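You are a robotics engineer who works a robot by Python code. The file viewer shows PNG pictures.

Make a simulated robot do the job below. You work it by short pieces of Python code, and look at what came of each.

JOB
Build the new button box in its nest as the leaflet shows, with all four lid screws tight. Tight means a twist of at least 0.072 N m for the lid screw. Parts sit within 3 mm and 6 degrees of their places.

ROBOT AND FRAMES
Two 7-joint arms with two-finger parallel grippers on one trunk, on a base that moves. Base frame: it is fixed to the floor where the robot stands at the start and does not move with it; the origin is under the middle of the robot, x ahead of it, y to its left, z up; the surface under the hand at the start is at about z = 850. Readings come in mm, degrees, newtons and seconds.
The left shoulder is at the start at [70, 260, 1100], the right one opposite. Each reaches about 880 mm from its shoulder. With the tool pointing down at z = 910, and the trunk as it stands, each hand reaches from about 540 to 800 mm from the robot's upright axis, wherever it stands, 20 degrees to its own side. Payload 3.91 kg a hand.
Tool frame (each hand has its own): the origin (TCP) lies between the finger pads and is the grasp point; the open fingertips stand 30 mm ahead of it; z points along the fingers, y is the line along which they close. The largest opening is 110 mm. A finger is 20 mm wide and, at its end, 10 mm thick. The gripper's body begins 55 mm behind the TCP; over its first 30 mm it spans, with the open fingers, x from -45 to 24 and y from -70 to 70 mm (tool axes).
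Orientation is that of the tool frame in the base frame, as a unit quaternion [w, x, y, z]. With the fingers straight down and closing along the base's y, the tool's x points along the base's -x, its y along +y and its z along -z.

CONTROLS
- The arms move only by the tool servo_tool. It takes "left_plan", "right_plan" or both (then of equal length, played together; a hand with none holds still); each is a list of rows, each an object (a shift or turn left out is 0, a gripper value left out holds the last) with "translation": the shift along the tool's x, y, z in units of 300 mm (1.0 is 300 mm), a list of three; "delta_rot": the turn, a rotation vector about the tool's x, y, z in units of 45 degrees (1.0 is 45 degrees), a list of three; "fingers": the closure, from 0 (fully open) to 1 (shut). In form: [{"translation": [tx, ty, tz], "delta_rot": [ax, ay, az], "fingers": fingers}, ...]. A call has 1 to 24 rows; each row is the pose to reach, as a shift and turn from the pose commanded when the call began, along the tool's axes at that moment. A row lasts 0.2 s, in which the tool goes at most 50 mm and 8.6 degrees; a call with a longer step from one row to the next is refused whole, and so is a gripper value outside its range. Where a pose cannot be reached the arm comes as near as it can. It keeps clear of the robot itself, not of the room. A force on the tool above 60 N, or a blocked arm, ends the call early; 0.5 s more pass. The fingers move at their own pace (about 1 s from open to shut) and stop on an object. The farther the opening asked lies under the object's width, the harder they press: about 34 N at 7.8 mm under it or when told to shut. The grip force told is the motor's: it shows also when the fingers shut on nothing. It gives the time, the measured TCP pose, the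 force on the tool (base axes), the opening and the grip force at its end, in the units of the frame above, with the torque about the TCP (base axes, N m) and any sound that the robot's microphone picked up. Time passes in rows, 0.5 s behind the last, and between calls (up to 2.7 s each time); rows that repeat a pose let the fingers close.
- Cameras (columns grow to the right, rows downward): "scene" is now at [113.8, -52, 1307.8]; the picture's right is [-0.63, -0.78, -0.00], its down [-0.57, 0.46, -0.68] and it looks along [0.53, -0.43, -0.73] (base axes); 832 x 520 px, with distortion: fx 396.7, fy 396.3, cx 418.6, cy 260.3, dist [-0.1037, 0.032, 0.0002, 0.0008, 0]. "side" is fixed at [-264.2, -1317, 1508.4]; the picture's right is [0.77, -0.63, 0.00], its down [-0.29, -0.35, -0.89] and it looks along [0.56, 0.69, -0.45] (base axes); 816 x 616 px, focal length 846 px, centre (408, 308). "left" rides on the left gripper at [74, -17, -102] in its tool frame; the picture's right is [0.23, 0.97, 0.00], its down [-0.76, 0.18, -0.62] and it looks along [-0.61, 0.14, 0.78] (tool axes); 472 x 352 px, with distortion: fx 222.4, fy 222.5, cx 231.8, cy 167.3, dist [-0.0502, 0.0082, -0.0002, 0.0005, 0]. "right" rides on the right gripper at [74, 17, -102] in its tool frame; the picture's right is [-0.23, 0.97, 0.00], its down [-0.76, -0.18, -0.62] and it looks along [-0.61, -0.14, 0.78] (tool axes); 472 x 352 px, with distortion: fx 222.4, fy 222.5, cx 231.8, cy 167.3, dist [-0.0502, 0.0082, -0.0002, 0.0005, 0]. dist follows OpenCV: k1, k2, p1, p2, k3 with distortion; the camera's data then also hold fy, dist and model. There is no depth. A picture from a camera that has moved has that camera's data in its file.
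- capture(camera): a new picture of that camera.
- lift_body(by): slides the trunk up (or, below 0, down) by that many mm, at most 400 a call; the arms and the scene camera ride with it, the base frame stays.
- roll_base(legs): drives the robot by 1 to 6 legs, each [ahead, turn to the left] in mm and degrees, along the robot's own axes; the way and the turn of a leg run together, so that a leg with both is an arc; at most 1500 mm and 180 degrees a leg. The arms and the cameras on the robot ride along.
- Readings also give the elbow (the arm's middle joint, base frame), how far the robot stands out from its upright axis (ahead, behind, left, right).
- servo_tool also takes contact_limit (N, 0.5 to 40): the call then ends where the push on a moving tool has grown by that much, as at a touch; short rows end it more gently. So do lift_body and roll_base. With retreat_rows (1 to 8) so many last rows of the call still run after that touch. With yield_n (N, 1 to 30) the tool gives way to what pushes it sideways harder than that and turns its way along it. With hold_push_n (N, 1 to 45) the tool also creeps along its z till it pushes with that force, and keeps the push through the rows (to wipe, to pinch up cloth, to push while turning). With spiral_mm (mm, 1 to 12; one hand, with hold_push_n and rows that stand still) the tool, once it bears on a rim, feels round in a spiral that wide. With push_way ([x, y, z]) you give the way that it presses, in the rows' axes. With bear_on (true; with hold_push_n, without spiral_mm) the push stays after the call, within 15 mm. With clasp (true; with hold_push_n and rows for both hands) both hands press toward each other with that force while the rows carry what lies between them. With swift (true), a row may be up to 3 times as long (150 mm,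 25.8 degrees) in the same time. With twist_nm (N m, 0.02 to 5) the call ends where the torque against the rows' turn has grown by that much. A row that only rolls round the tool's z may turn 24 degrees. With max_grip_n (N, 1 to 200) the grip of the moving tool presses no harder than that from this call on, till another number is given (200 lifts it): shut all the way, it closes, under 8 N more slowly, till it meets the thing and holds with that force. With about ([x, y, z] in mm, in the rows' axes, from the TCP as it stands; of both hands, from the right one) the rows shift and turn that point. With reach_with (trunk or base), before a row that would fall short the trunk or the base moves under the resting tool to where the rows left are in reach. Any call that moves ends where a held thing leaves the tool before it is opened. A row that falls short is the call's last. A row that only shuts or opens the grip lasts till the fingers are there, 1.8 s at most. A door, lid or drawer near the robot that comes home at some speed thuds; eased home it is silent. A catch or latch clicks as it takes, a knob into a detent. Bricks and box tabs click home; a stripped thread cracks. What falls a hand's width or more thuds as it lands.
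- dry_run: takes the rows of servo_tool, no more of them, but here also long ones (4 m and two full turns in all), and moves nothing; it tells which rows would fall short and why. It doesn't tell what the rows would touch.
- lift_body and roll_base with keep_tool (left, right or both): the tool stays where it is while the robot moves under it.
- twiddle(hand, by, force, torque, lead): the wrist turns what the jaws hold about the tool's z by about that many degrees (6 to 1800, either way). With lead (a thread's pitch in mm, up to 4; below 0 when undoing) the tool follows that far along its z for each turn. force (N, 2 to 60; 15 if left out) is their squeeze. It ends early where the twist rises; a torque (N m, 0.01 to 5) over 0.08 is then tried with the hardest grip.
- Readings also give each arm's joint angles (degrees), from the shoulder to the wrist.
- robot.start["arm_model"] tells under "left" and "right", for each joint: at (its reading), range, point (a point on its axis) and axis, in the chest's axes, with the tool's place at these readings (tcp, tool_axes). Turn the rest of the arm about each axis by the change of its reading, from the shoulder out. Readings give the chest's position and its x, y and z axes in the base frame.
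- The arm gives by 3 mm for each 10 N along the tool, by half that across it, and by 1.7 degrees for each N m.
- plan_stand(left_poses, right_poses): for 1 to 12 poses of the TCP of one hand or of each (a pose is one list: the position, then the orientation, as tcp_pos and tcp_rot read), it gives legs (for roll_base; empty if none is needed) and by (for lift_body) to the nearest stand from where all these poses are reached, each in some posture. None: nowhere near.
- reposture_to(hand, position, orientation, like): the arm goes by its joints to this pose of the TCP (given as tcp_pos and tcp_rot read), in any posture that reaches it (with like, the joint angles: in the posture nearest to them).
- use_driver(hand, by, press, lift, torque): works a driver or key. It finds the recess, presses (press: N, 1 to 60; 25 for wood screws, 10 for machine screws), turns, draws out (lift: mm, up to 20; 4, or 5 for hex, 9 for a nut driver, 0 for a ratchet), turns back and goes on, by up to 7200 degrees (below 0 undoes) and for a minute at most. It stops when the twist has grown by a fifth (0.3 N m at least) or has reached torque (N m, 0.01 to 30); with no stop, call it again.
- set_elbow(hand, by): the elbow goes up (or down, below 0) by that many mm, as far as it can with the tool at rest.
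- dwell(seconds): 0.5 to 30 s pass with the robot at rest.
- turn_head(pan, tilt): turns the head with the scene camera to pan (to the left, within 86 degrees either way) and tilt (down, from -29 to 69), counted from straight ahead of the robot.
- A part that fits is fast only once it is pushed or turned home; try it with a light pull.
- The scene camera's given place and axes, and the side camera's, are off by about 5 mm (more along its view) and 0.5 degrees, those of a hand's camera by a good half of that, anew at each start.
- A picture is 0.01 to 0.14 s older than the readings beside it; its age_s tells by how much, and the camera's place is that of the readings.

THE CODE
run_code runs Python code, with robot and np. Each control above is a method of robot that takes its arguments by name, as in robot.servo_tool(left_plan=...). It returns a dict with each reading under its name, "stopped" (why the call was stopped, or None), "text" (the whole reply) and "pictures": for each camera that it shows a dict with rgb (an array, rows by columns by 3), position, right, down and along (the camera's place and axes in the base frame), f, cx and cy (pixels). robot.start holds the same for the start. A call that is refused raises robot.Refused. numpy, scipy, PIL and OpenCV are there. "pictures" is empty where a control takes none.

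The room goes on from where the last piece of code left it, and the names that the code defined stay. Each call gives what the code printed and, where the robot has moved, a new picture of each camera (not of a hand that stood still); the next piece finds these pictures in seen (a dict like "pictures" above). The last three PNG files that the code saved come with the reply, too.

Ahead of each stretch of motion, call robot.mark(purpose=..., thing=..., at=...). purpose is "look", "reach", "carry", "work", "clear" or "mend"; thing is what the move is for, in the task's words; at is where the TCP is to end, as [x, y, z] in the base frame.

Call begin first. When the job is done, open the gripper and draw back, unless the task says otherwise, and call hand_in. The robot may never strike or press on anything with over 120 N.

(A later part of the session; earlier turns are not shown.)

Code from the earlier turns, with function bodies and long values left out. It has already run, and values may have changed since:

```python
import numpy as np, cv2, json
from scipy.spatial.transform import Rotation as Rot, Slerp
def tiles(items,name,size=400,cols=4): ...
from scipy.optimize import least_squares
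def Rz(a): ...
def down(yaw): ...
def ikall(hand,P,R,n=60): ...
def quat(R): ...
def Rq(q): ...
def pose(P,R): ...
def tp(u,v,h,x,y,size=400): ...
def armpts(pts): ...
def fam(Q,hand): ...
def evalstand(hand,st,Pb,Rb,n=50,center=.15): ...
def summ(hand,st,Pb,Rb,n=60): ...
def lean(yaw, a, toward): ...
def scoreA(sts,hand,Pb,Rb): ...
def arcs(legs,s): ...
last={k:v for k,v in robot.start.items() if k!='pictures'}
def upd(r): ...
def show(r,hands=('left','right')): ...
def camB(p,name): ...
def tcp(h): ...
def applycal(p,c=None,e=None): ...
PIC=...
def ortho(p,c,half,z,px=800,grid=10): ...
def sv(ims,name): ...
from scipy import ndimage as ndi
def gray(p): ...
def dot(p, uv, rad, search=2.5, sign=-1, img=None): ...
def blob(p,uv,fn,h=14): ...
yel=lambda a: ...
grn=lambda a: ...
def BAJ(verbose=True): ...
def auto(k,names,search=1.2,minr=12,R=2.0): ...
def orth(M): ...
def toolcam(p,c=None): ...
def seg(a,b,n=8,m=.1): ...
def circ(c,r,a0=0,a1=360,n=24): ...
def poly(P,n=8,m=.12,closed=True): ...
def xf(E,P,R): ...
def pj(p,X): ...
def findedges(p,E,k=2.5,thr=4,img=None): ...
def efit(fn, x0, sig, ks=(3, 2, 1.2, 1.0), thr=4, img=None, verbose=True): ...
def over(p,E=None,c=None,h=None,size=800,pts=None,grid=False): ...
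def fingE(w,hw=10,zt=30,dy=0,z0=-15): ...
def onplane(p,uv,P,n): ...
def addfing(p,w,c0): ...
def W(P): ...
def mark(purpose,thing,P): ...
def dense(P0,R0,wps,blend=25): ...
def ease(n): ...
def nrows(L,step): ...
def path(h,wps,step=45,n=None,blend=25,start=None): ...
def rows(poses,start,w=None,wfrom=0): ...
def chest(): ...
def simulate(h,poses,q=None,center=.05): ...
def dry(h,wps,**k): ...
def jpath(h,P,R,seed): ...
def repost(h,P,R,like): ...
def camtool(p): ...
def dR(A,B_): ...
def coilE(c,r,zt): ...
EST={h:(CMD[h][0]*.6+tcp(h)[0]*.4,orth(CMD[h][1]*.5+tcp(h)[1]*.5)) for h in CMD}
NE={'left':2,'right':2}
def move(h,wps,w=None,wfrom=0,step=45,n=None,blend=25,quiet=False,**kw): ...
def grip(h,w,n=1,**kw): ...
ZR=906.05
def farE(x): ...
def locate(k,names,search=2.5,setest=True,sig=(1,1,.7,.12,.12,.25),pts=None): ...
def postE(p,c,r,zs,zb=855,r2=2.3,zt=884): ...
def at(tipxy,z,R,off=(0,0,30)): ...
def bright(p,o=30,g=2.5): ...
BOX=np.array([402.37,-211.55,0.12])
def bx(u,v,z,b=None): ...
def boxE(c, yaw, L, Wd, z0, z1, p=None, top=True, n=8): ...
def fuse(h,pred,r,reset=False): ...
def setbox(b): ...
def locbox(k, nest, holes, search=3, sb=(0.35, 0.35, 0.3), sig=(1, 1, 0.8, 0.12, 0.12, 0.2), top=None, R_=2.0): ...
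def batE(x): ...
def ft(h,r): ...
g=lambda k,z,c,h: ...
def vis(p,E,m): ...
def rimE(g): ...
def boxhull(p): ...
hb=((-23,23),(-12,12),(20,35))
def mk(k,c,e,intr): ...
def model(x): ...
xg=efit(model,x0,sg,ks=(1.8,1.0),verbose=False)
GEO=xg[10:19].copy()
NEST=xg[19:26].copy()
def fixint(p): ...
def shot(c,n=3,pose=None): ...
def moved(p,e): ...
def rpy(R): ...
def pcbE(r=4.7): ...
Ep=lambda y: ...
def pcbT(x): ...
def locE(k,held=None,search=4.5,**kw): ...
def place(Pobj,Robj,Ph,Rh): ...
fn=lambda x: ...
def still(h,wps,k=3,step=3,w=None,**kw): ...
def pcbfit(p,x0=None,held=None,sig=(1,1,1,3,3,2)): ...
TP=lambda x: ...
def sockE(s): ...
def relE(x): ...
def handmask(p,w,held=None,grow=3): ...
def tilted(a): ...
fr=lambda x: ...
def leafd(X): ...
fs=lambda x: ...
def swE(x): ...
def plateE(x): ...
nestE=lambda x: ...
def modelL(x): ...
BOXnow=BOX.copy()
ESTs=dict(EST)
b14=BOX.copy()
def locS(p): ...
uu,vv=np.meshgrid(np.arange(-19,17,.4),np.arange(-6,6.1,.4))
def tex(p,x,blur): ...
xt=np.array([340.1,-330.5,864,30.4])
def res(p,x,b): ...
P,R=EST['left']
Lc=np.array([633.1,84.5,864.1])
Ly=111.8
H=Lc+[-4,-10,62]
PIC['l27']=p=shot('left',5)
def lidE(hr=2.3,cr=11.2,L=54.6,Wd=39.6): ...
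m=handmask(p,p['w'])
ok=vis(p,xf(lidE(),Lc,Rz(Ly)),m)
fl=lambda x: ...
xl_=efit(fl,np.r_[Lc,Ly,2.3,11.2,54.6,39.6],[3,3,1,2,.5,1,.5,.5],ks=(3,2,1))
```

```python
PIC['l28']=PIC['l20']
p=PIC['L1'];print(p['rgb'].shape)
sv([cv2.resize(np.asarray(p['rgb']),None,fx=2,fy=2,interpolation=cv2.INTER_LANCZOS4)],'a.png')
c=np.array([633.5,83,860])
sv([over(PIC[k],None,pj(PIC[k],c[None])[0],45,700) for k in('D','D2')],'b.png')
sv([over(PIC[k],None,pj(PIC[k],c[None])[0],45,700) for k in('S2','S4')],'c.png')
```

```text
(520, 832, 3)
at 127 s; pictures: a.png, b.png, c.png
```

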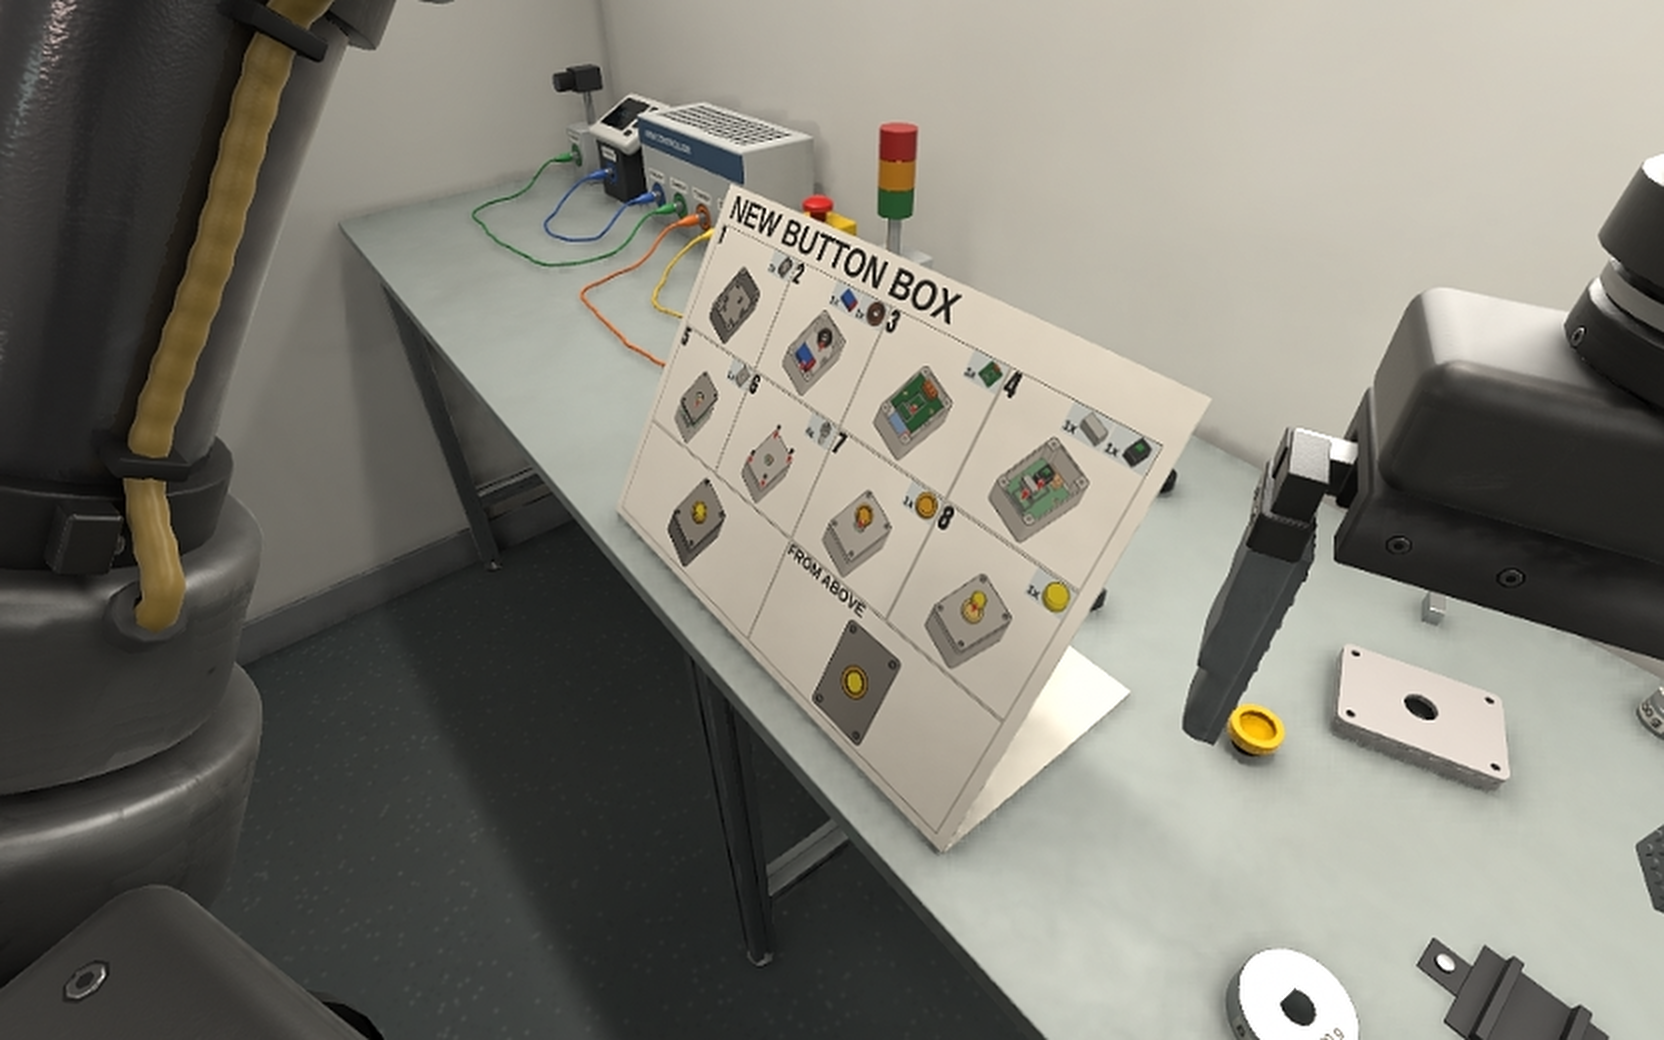

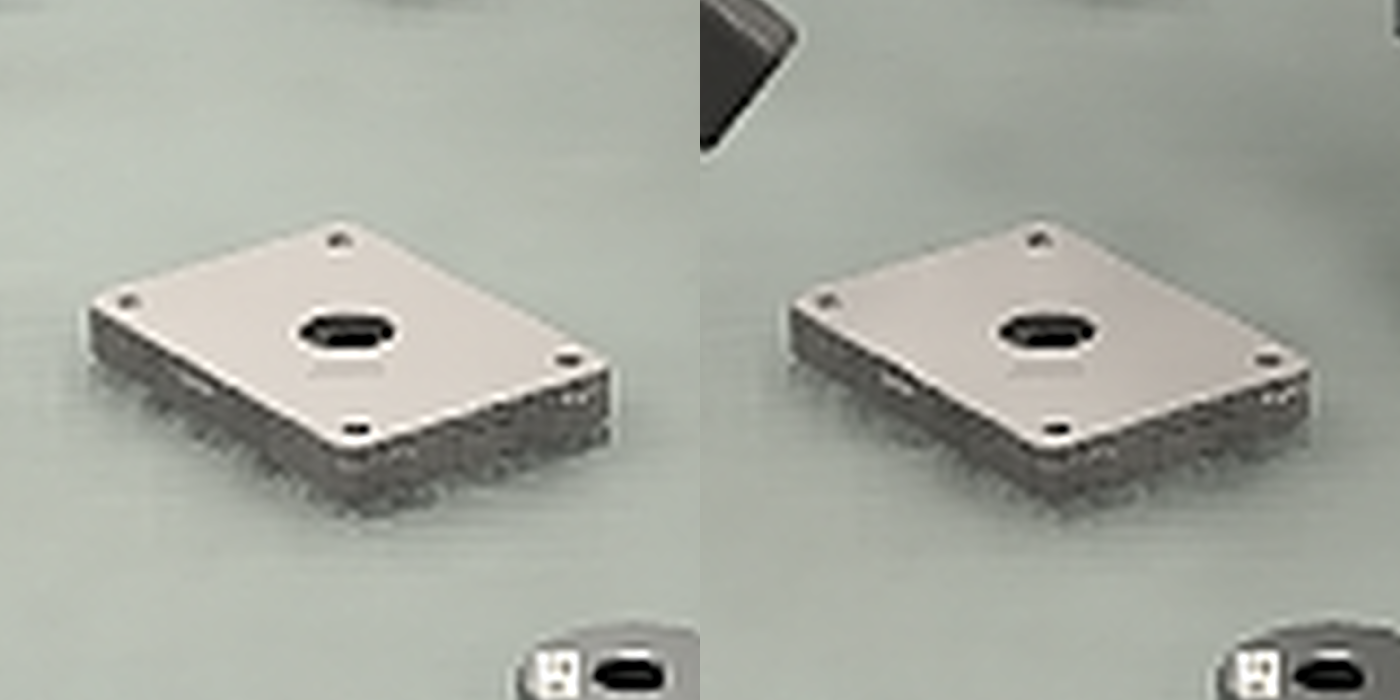

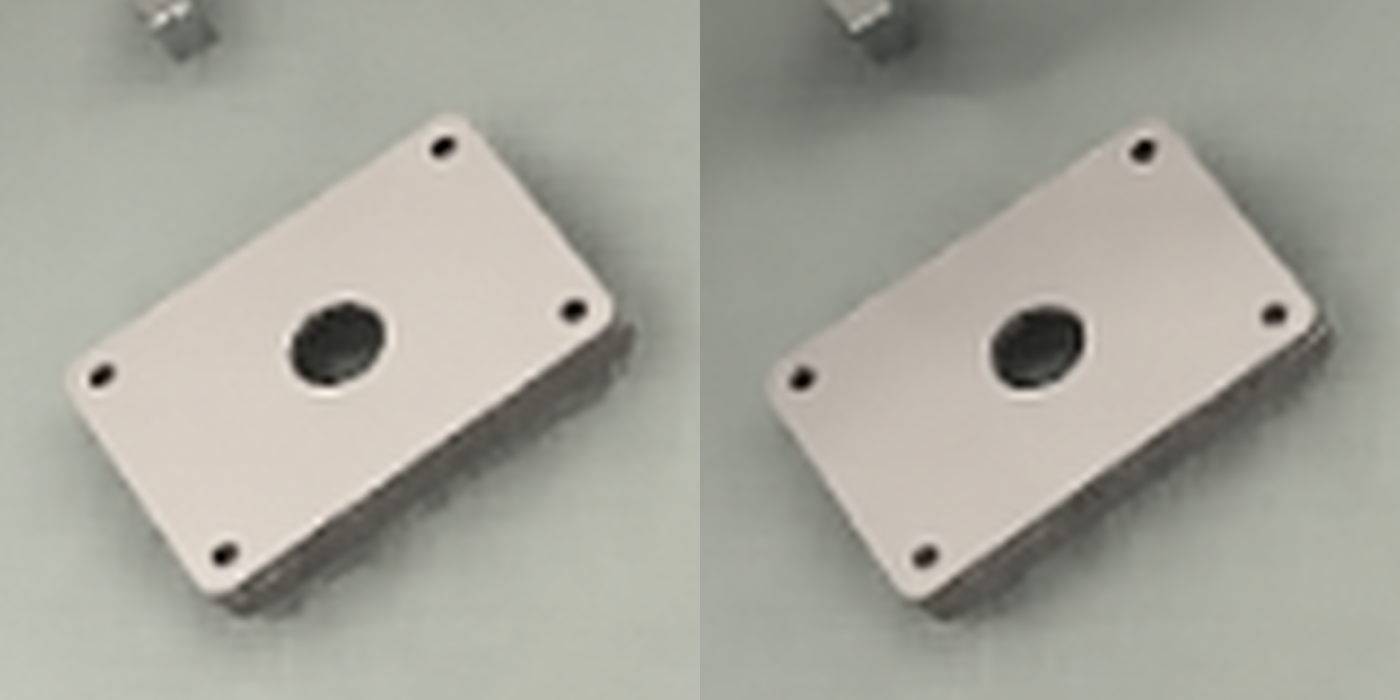

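```python
print(xl_)
Pg=np.array([633.47,83.02,862.64+30-8.5]);Rg=down(111.47)
mark('reach','lid',Pg)
r=move('left',[(Pg+[0,0,22],Rg),(Pg,Rg)],step=16,blend=10)
PIC['l29']=shot('left')
EL=lidE(3.07,11.37,54.76,39.76)
def fitlid(k,x0,sig=(2,2,2,.01,.01,1),ks=(3,2,1.2,1)):
    p=PIC[k];m=handmask(p,p['w'])
    T=lambda x:xf(EL,x[:3],Rot.from_euler('xyz',x[3:],degrees=True).as_matrix())
    ok=vis(p,T(np.array(x0,float)),m)
    x=efit(lambda x:[(p,T(x)[ok])],x0,sig,ks=ks);return x,T(x)[ok]
x,E=fitlid('l29',[633.47,83.02,862.64,0,0,111.47])
print(PIC['l29']['tcp'][0],EST['left'][0])
sv([over(PIC['l29'],E)],'a.png')
```

```text
[633.47  83.02 862.64 111.47   3.07  11.37  54.76  39.76]
t 128.2 stopped: None chest [25.1, -99.8, 1286.6]
  left [632.87  82.53 886.  ] rpy [-0.56, -0.41, 111.78] F [ 0.16 -1.13  0.2 ] T [-0.01, 0.01, 0.02] w 99.4 gf 0.1 q [91, 46, -122, 103, -59, -7, -82]
   left joints allow a turn about the tool's z of : [90.0, -260.0]
    read-aim [-0.6  -0.49  1.86] est [633.35  82.92 884.51]
fit [633.17, 84.43, 863.58, 0.0, 0.0, 111.17] sd [0.04, 0.05, 0.09, 0.01, 0.01, 0.05] n [(93, 96)] med px 0.16
[633.35  82.92 884.51] [633.35  82.92 884.51]
at 128 s; pictures: scene, left, side, a.png
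```

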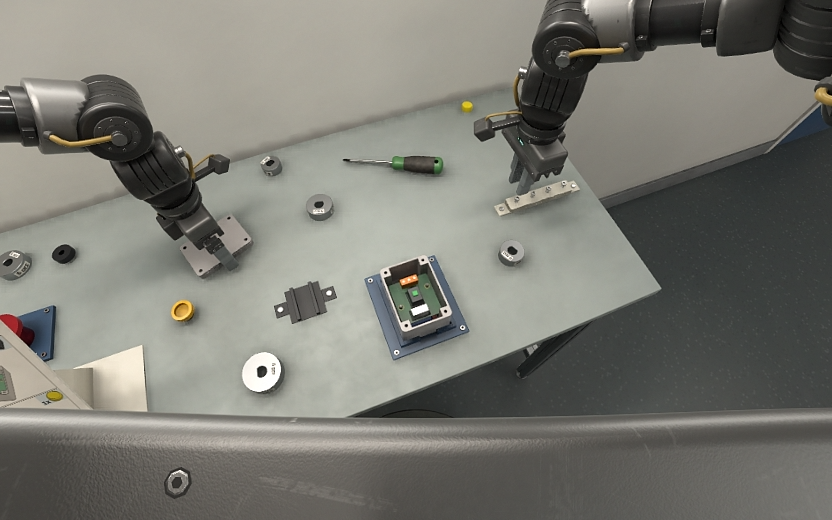

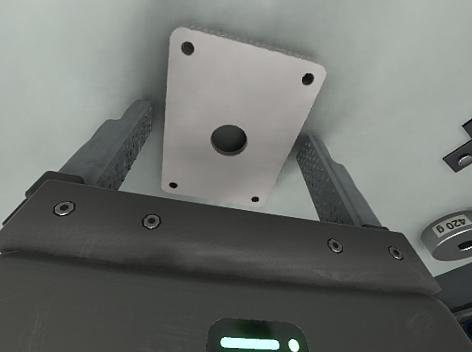

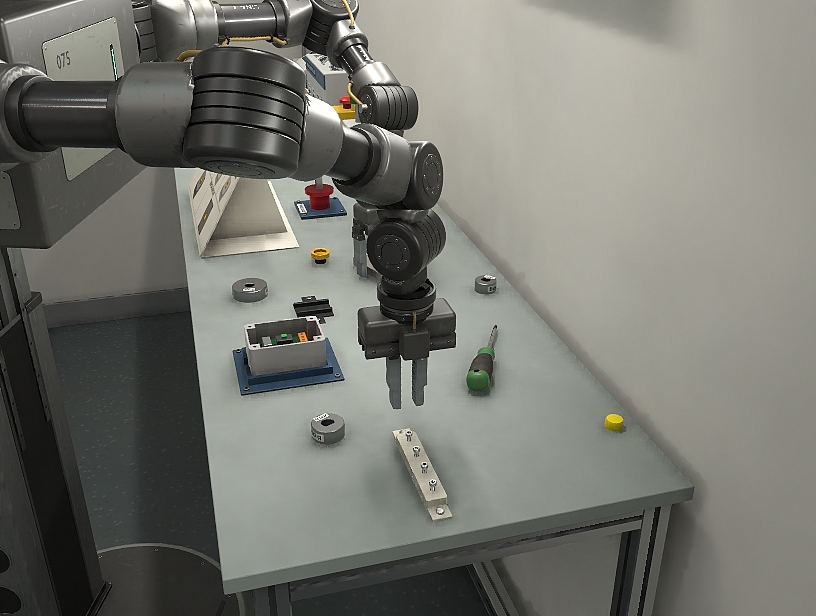

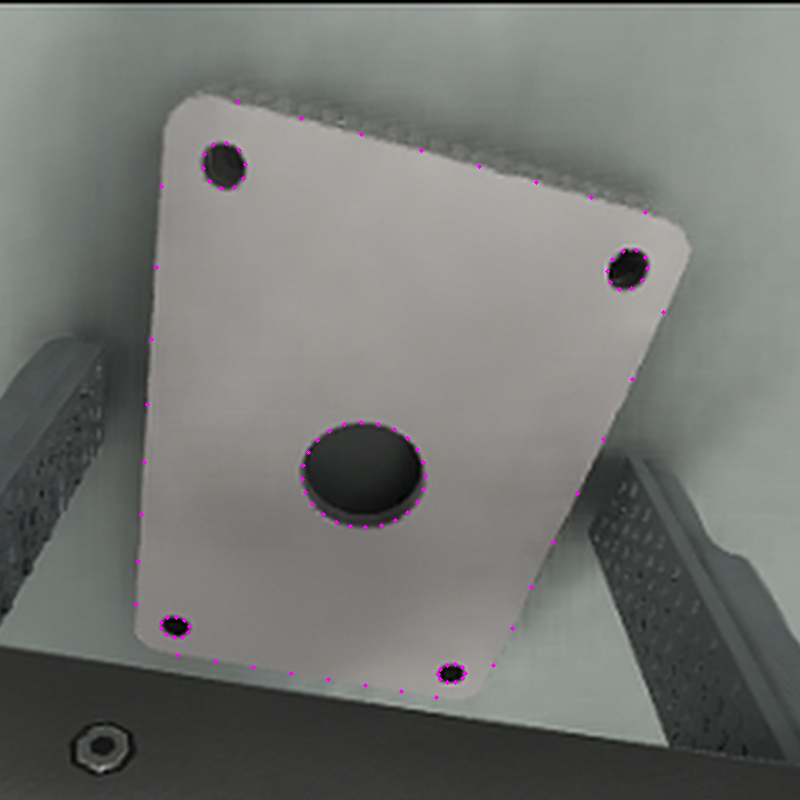

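```python
r=grip('left',66,max_grip_n=25)
PIC['l30']=shot('left')
x,E=fitlid('l30',x,sig=(2,2,2,1,1,1))
P,R=PIC['l30']['tcp'];Rl=Rot.from_euler('xyz',x[3:],degrees=True).as_matrix()
PhL=R.T@(x[:3]-P);RhL=R.T@Rl;print(PhL,RhL.round(3).tolist())
Pt,Rt=place(bx(0,0,ZR+15.5+7),Rz(180+BOX[2]),PhL,RhL);print(Pt,rpy(Rt))
wps=[(P+[0,0,60],R),(np.r_[(P[:2]*.7+Pt[:2]*.3),975],None),(Pt+[0,0,26],Rt),(Pt,Rt)]
dry('left',wps)
```

```text
t 129.3 stopped: None chest [24.9, -99.6, 1286.6]
  left [632.95  83.11 885.9 ] rpy [-0.32, -0.01, 111.29] F [0.1  0.26 1.2 ] T [0.08, -0.07, 0.0] w 79.5 gf 22.8 q [91, 46, -122, 103, -59, -6, -83]
   left_mean force : [0.1, -0.01, 0.43]
   right_mean force : [-0.1, -0.16, -0.13]
   left joints allow a turn about the tool's z of : [90.0, -260.0]
fit [632.86, 83.95, 864.06, 0.43, 0.14, 111.63] sd [0.05, 0.05, 0.11, 0.2, 0.1, 0.06] n [(87, 88)] med px 0.2
[-1.11  0.12 20.45] [[-1.0, 0.002, -0.004], [0.002, 1.0, -0.009], [0.004, -0.009, -1.0]]
[ 402.94 -210.84  949.  ] [ -0.54  -0.22 179.87]
left sim(ok,margin,leaf,j7) [(True, 21, 173, -82), (True, 14, 190, -71), (True, 13, 204, -51), (True, 14, 218, -25), (True, 15, 238, 0), (True, 16, 256, 22), (True, 17, 274, 43), (True, 18, 275, 48)] (True, 18, 275, 48) allok True minleaf 173 [  96.   -5. -113.  114.  -66.   -3.   48.]
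15 every row is in reach
at 129 s; pictures: scene, left, side
```

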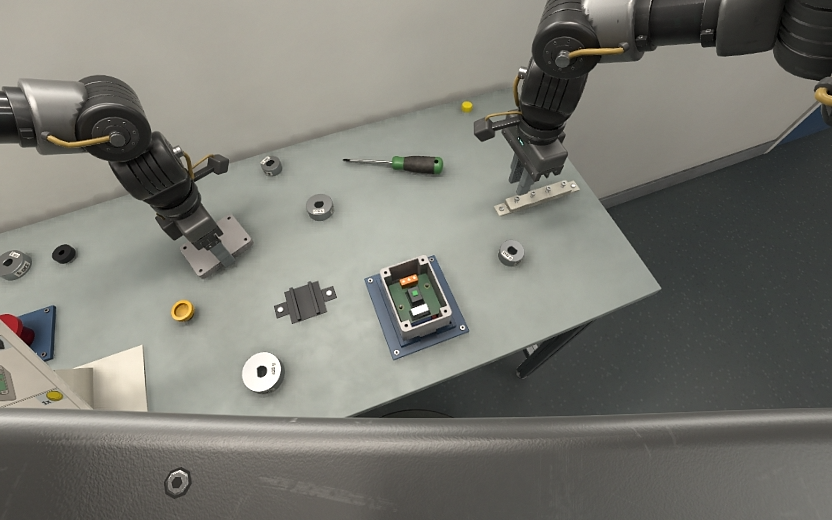

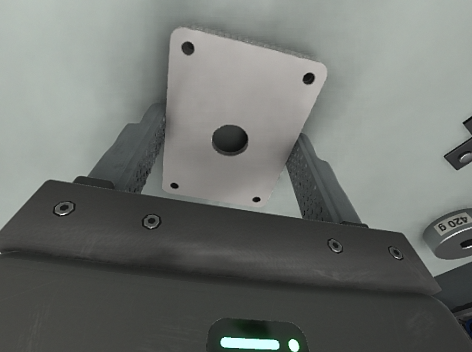

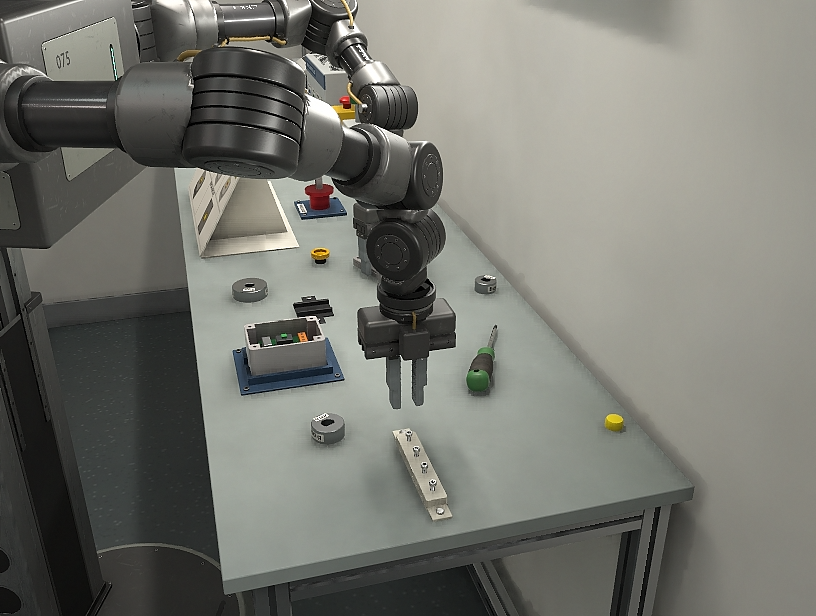

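```python
Rt=down(180+BOX[2]-.1);Pt=bx(0,0,ZR+15.5+7)-Rt@PhL
wps=[(P+[0,0,60],R),(np.r_[(P[:2]*.7+Pt[:2]*.3),975],None),(Pt+[0,0,26],Rt),(Pt,Rt)]
mark('carry','lid',Pt-[0,0,9])
r=move('left',wps,n=18)
PIC['l31']=shot('left');PIC['D6']=shot('side');PIC['S6']=shot('scene');PIC['r24']=shot('right')
c=bx(0,0,ZR)
sv([over(PIC['D6'],None,pj(PIC['D6'],c[None])[0],65,800),over(PIC['S6'],None,pj(PIC['S6'],c[None])[0],65,800)],'a.png')
sv([cv2.resize(np.asarray(PIC[k]['rgb']),None,fx=2,fy=2,interpolation=cv2.INTER_LANCZOS4) for k in('l31','r24')],'b.png')
```

```text
t 133.4 stopped: None chest [24.0, -99.4, 1287.4]
  left [ 403.13 -210.18  948.6 ] rpy [-0.07, 0.34, 179.86] F [ 0.24 -0.55 -0.1 ] T [0.01, 0.0, 0.0] w 79.4 gf 22.6 q [94, -4, -111, 114, -69, -5, 48]
   left joints allow a turn about the tool's z of : [220.0, -120.0]
    read-aim [ 0.27  0.47 -0.4 ] est [ 402.92 -210.56  948.92]
at 133 s; pictures: scene, left, side, a.png, b.png
```

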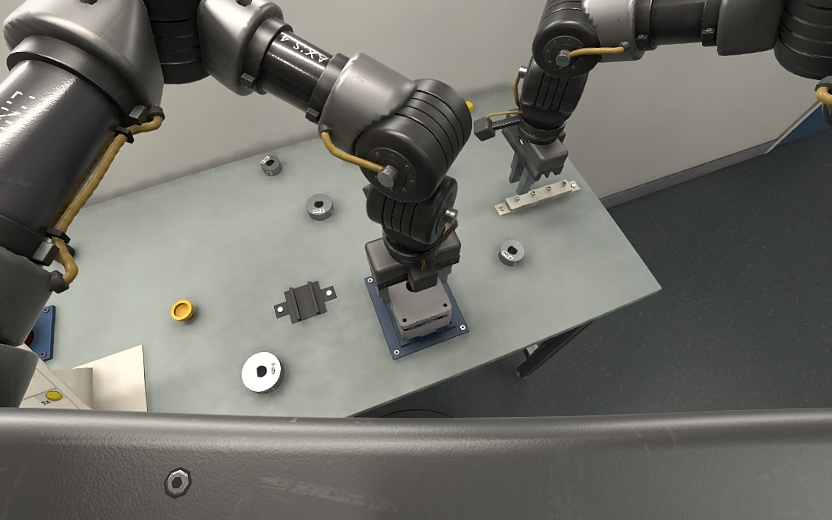

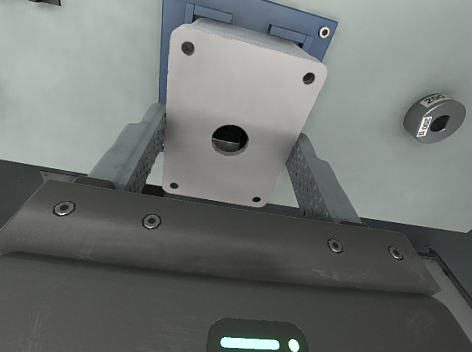

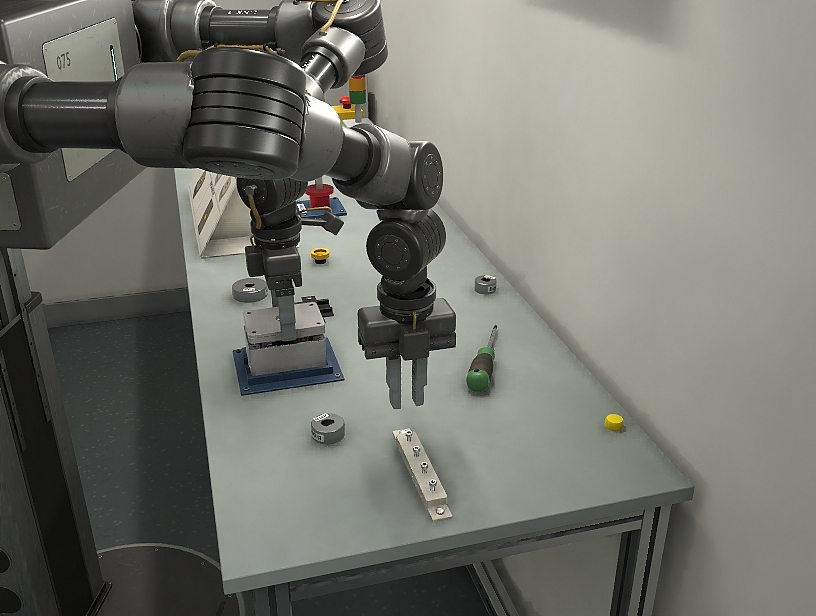

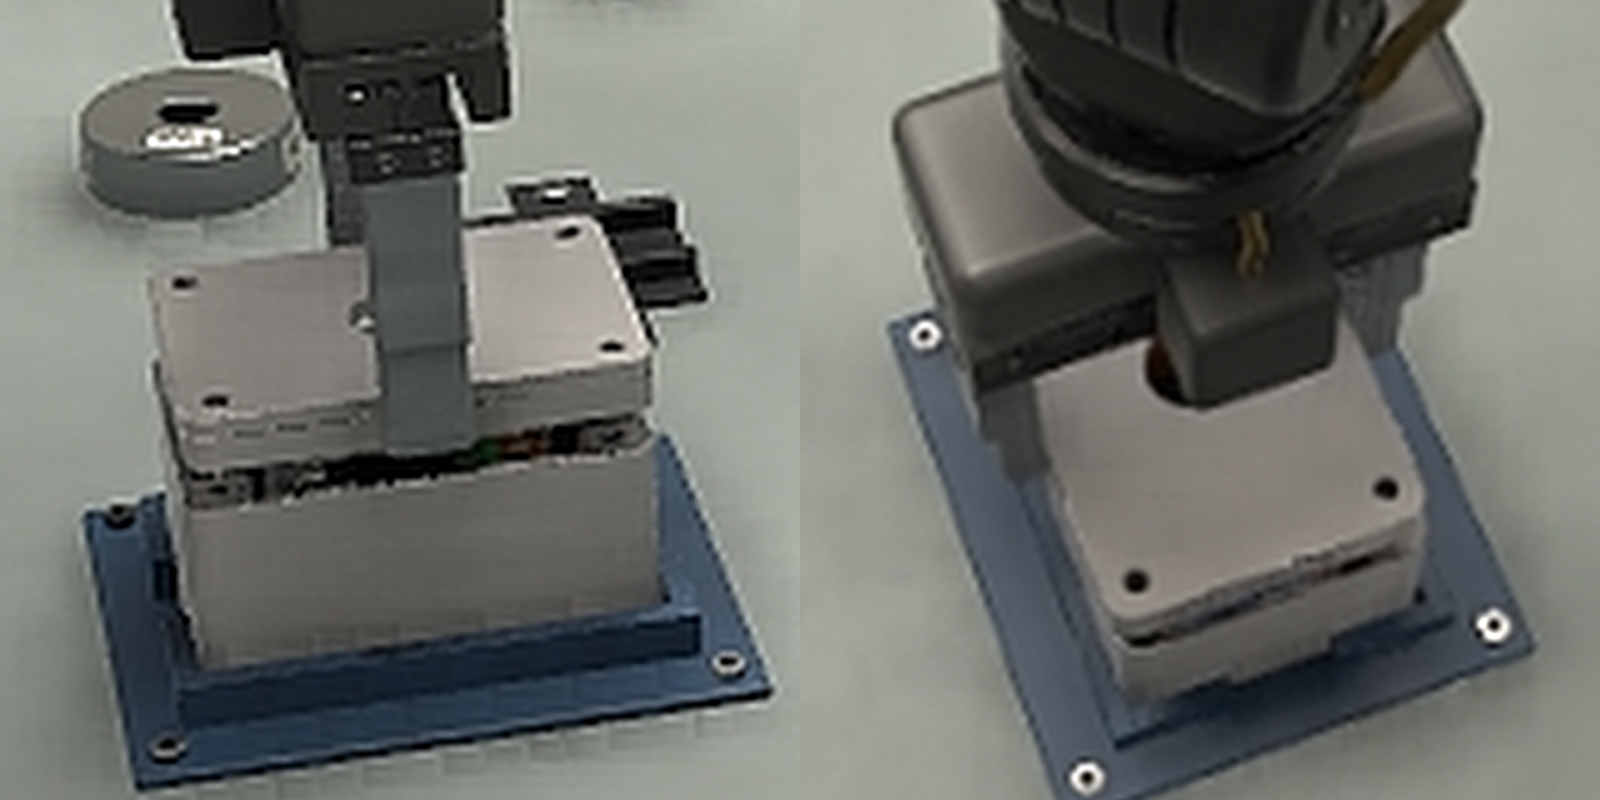

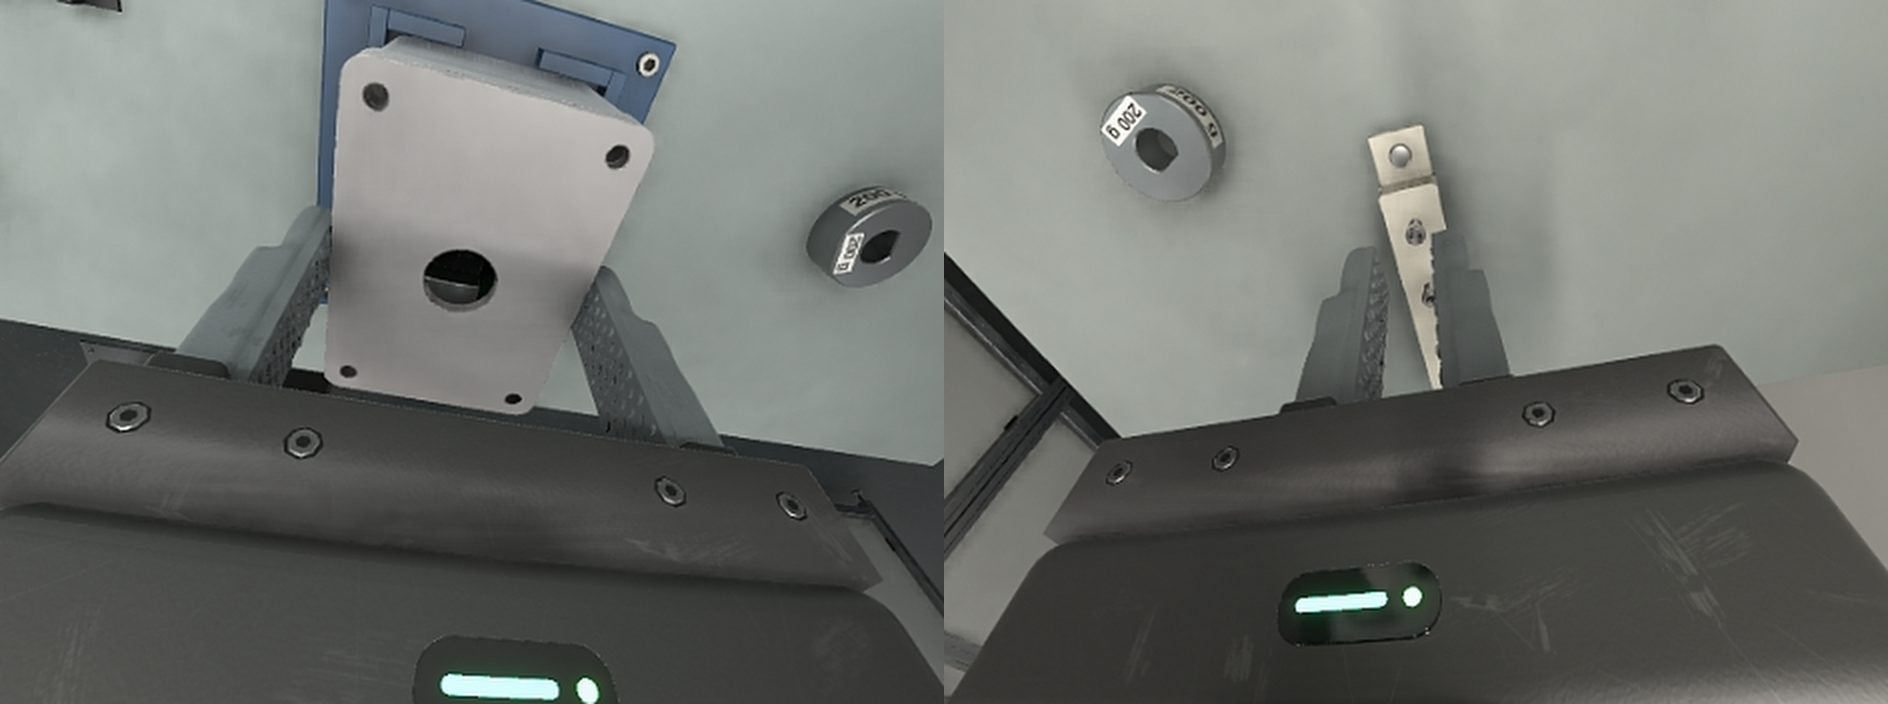

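```python
def hullmask(p,X,g=2):
    m=np.zeros(p['rgb'].shape[:2],np.uint8);cv2.fillConvexPoly(m,cv2.convexHull(np.round(pj(p,np.array(X,float))).astype(np.int32)),1);return cv2.dilate(m,np.ones((2*g+1,)*2,np.uint8))>0
def cube(xs,ys,zs): return np.array([[x,y,z] for x in xs for y in ys for z in zs],float)
def exthand(p,h,pose=None,w=None):
    P,R=pose or EST[h];w=last[h+'_gripper_width'] if w is None else w
    m=hullmask(p,cube((-30,42),(-72,72),(-55,-125))@R.T+P)|hullmask(p,cube((-66,-20),(-22,22),(-55,-125))@R.T+P)|hullmask(p,cube((-50,50),(-50,50),(-125,-400))@R.T+P)|hullmask(p,cube((50,100),(-42,42),(-85,-150))@R.T+P)
    for s in(1,-1): m|=hullmask(p,cube((-11,11),(s*w/2,s*(w/2+15)),(30,-55))@R.T+P,1)
    return m
def locX(p,m,sig=(1.5,1.5,1,.05,.05,.15),ks=(1.5,1,.8)):
    E=nestE(NEST);E=E[vis(p,E,m)];e0=np.array(p.get('e',np.zeros(6)),float)
    f=lambda x:[(applycal(dict(p),None,e0+x),E)]
    x=efit(f,np.zeros(6),sig,ks=ks);q=f(x)[0][0];q['e']=e0+x;q['E']=E;return q
P,R=EST['left'];x0=np.r_[P+R@PhL,0,0,180]
EU=lambda x:Rot.from_euler('xyz',x,degrees=True).as_matrix()
T=lambda x,E=EL:xf(E,x[:3],EU(x[3:6]))
Q={}
for k in('S6','D6'):
    p=PIC[k];mh=exthand(p,'left');mb=hullmask(p,cube((-56,56),(-41,41),(854,x0[2]))+[BOX[0],BOX[1],0])
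    PIC[k]=q=locX(p,mh|mb);Q[k]=vis(q,T(x0),mh)
x=efit(lambda x:[(PIC[k],T(x)[Q[k]]) for k in Q],x0,[2,2,2,.5,.5,.5],ks=(1.5,1,.8))
print('lid-box',x[:2]-BOX[:2],BOX)
xh,E=fitlid('l31',x0,sig=(2,2,2,1,1,1));P,R=PIC['l31']['tcp'];PhL=R.T@(xh[:3]-P);RhL=R.T@EU(xh[3:]);print(PhL)
p=PIC['l31'];m=handmask(p,p['w'],((-57,55),(-41,41),(20,36)))|boxhull(p);E2=nestE(NEST);E2=E2[vis(p,E2,m)]
e=efit(lambda x:[(moved(p,x),E2)],np.zeros(6),[1,1,1,.15,.15,.3],ks=(2.5,1.5,1));q=moved(p,e);print('hand cam lid',q['tcp'][0]+q['tcp'][1]@PhL,rpy(q['tcp'][1]))
c=bx(0,0,ZR)
sv([over(PIC[k],np.vstack([T(x)[Q[k]],PIC[k]['E']]),pj(PIC[k],c[None])[0],65,700) for k in Q]+[over(q,E2,size=700)],'a.png')
```

```text
fit [0.71, -0.57, 3.1, 0.01, 0.01, 0.06] sd [0.61, 0.61, 1.45, 0.05, 0.05, 0.11] n [(36, 41)] med px 0.2
fit [-0.25, -0.88, 4.46, -0.01, 0.01, -0.06] sd [0.93, 0.96, 1.79, 0.04, 0.04, 0.09] n [(53, 59)] med px 0.19
fit [403.04, -209.95, 929.12, 0.34, 0.51, 179.81] sd [0.1, 0.23, 0.15, 0.16, 0.16, 0.19] n [(31, 31), (72, 74)] med px 0.25
lid-box [1.28 0.82] [ 401.75 -210.77   -0.04]
fit [401.91, -210.62, 928.6, 0.23, 0.26, 179.87] sd [0.05, 0.04, 0.1, 0.18, 0.11, 0.05] n [(85, 85)] med px 0.2
[-1.03  0.07 20.32]
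fit [0.72, 0.86, 0.21, 0.02, -0.01, 0.35] sd [0.36, 0.36, 0.39, 0.15, 0.15, 0.28] n [(20, 20)] med px 0.2
hand cam lid [ 402.63 -209.76  928.81] [  -0.03    0.07 -179.79]
at 133 s; pictures: none, as the robot has not moved
```

```python
sv([over(PIC[k],np.vstack([T(x)[Q[k]],PIC[k]['E']]),pj(PIC[k],c[None])[0],65,800) for k in Q],'b.png');sv([over(q,E2,size=900)],'c.png')
```

```text
at 133 s; pictures: b.png, c.png
```

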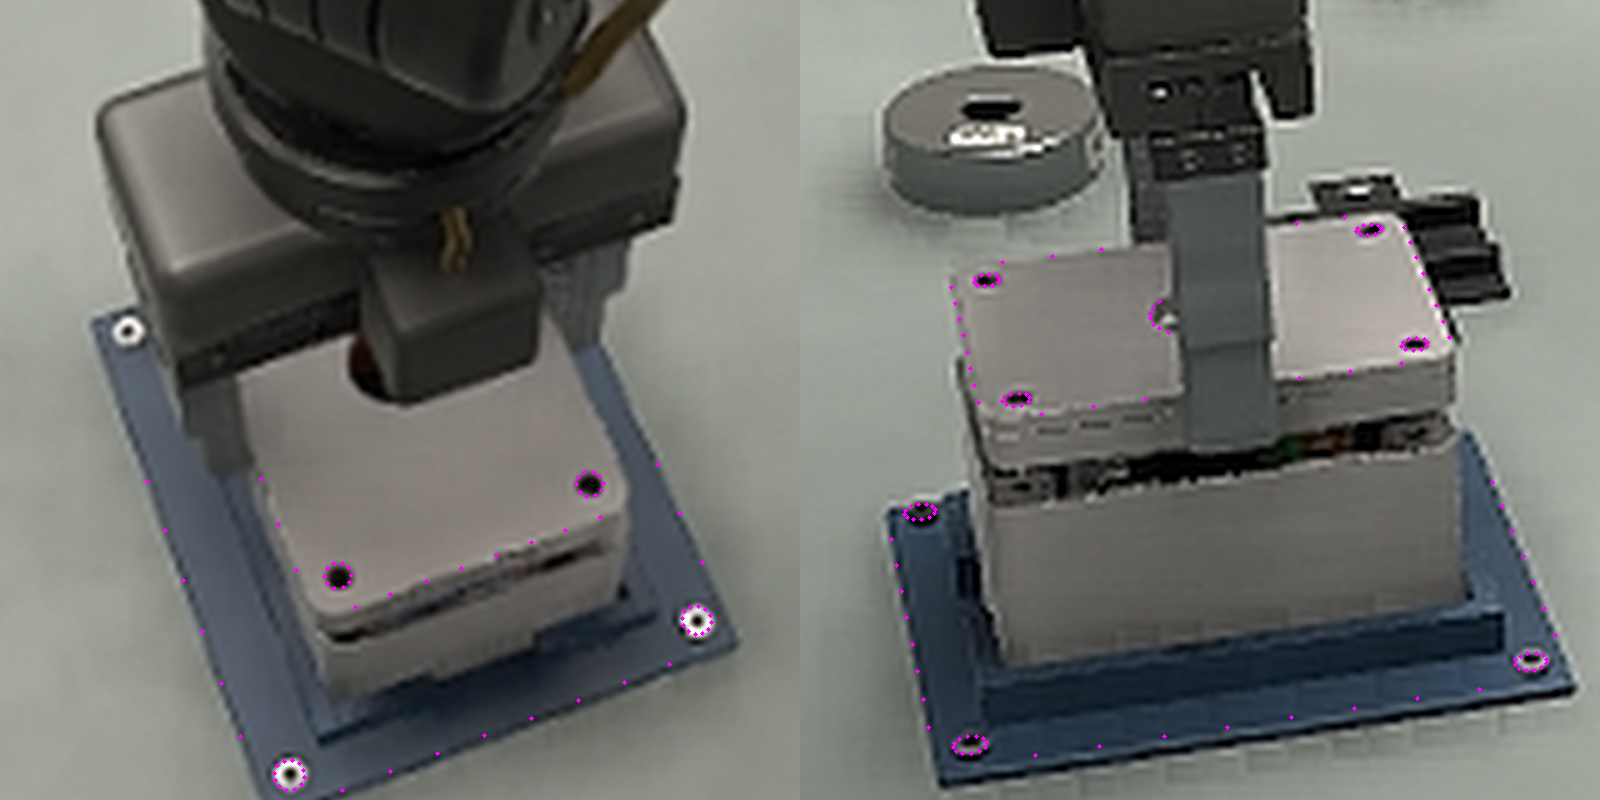

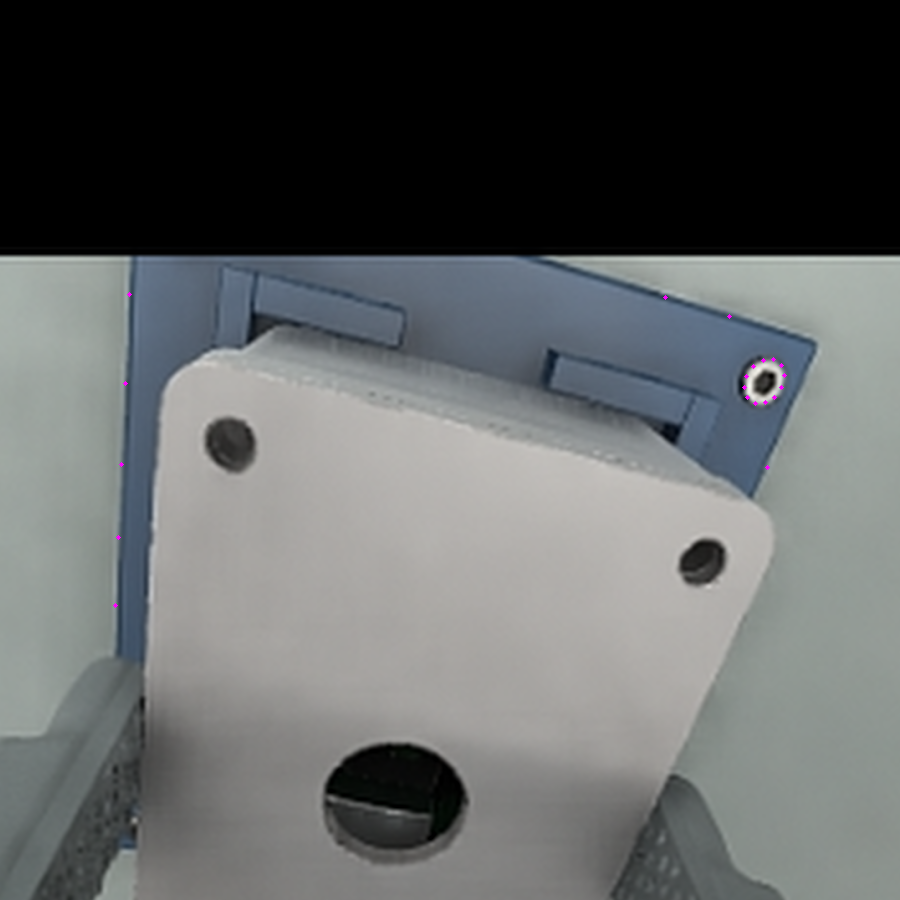

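```python
R=down(180.03);EST['left']=(np.array([402.8,-209.87,928.9])-R@PhL,R);NE['left']=5
Rt=down(179.96);Pl=lambda z:bx(0,0,z)-Rt@PhL
r=move('left',[(Pl(924.5),Rt),(Pl(914),Rt)],step=2.2,blend=1,contact_limit=4)
ft('left',r)
def lidnow(ks,z,m_h='left'):
    x0=np.r_[BOX[:2],z,0,0,180];Q={}
    for k,cam in zip(ks,('scene','side')):
        p=shot(cam);mh=exthand(p,'left')|exthand(p,'right');mb=hullmask(p,cube((-56,56),(-41,41),(854,z))+[BOX[0],BOX[1],0])
        PIC[k]=q=locX(p,mh|mb);Q[k]=vis(q,T(x0),mh)
    x=efit(lambda x:[(PIC[k],T(x)[Q[k]]) for k in Q],x0,[2,2,3,.7,.7,.5],ks=(2.5,1.5,1,.8))
    print('lid-box',x[:2]-BOX[:2],'top above rim',x[2]-ZR)
    sv([over(PIC[k],T(x)[Q[k]][::3],pj(PIC[k],bx(0,0,ZR)[None])[0],55,800) for k in Q],'b.png');return x
x=lidnow(('S7','D7'),tcp('left')[0][2]-20.3)
```

```text
t 135.0 stopped: stopped in row 5 (left hand): the force on the tool changed by as much as was asked; the commanded pose now lies on the row's line, as far along as the tool got chest [23.8, -99.4, 1287.4]
  left [ 400.54 -210.    943.4 ] rpy [-0.16, 0.2, 179.75] F [-1.04 -0.12  0.6 ] T [0.06, 0.02, -0.02] w 79.4 gf 22.2 q [94, -4, -111, 114, -69, -5, 47]
   left joints allow a turn about the tool's z of : [220.0, -120.0]
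   stopped in row 5 (left hand) : the force on the tool changed by as much as was asked; the commanded pose now lies on the row's line, as far along as the tool got
    read-aim [-2.25  0.7   9.08] est [ 400.54 -210.    943.4 ]
   F [-1.04 -0.12  0.6 ] T(Nmm) [ 47.12  42.18 -20.  ] contact at (n,t) from TCP ~ [-70.31  78.54]
fit [0.77, -0.52, 2.48, 0.01, 0.01, 0.02] sd [0.6, 0.61, 1.45, 0.05, 0.05, 0.1] n [(37, 41)] med px 0.18
fit [-0.25, -0.85, 4.61, -0.0, 0.01, -0.08] sd [0.92, 0.95, 1.76, 0.04, 0.04, 0.08] n [(55, 59)] med px 0.19
fit [401.24, -210.5, 924.04, 0.28, 0.65, 179.86] sd [0.1, 0.2, 0.14, 0.16, 0.15, 0.19] n [(26, 26), (70, 71)] med px 0.16
lid-box [-0.51  0.27] top above rim 17.991294026470086
at 135 s; pictures: scene, left, side, b.png
```

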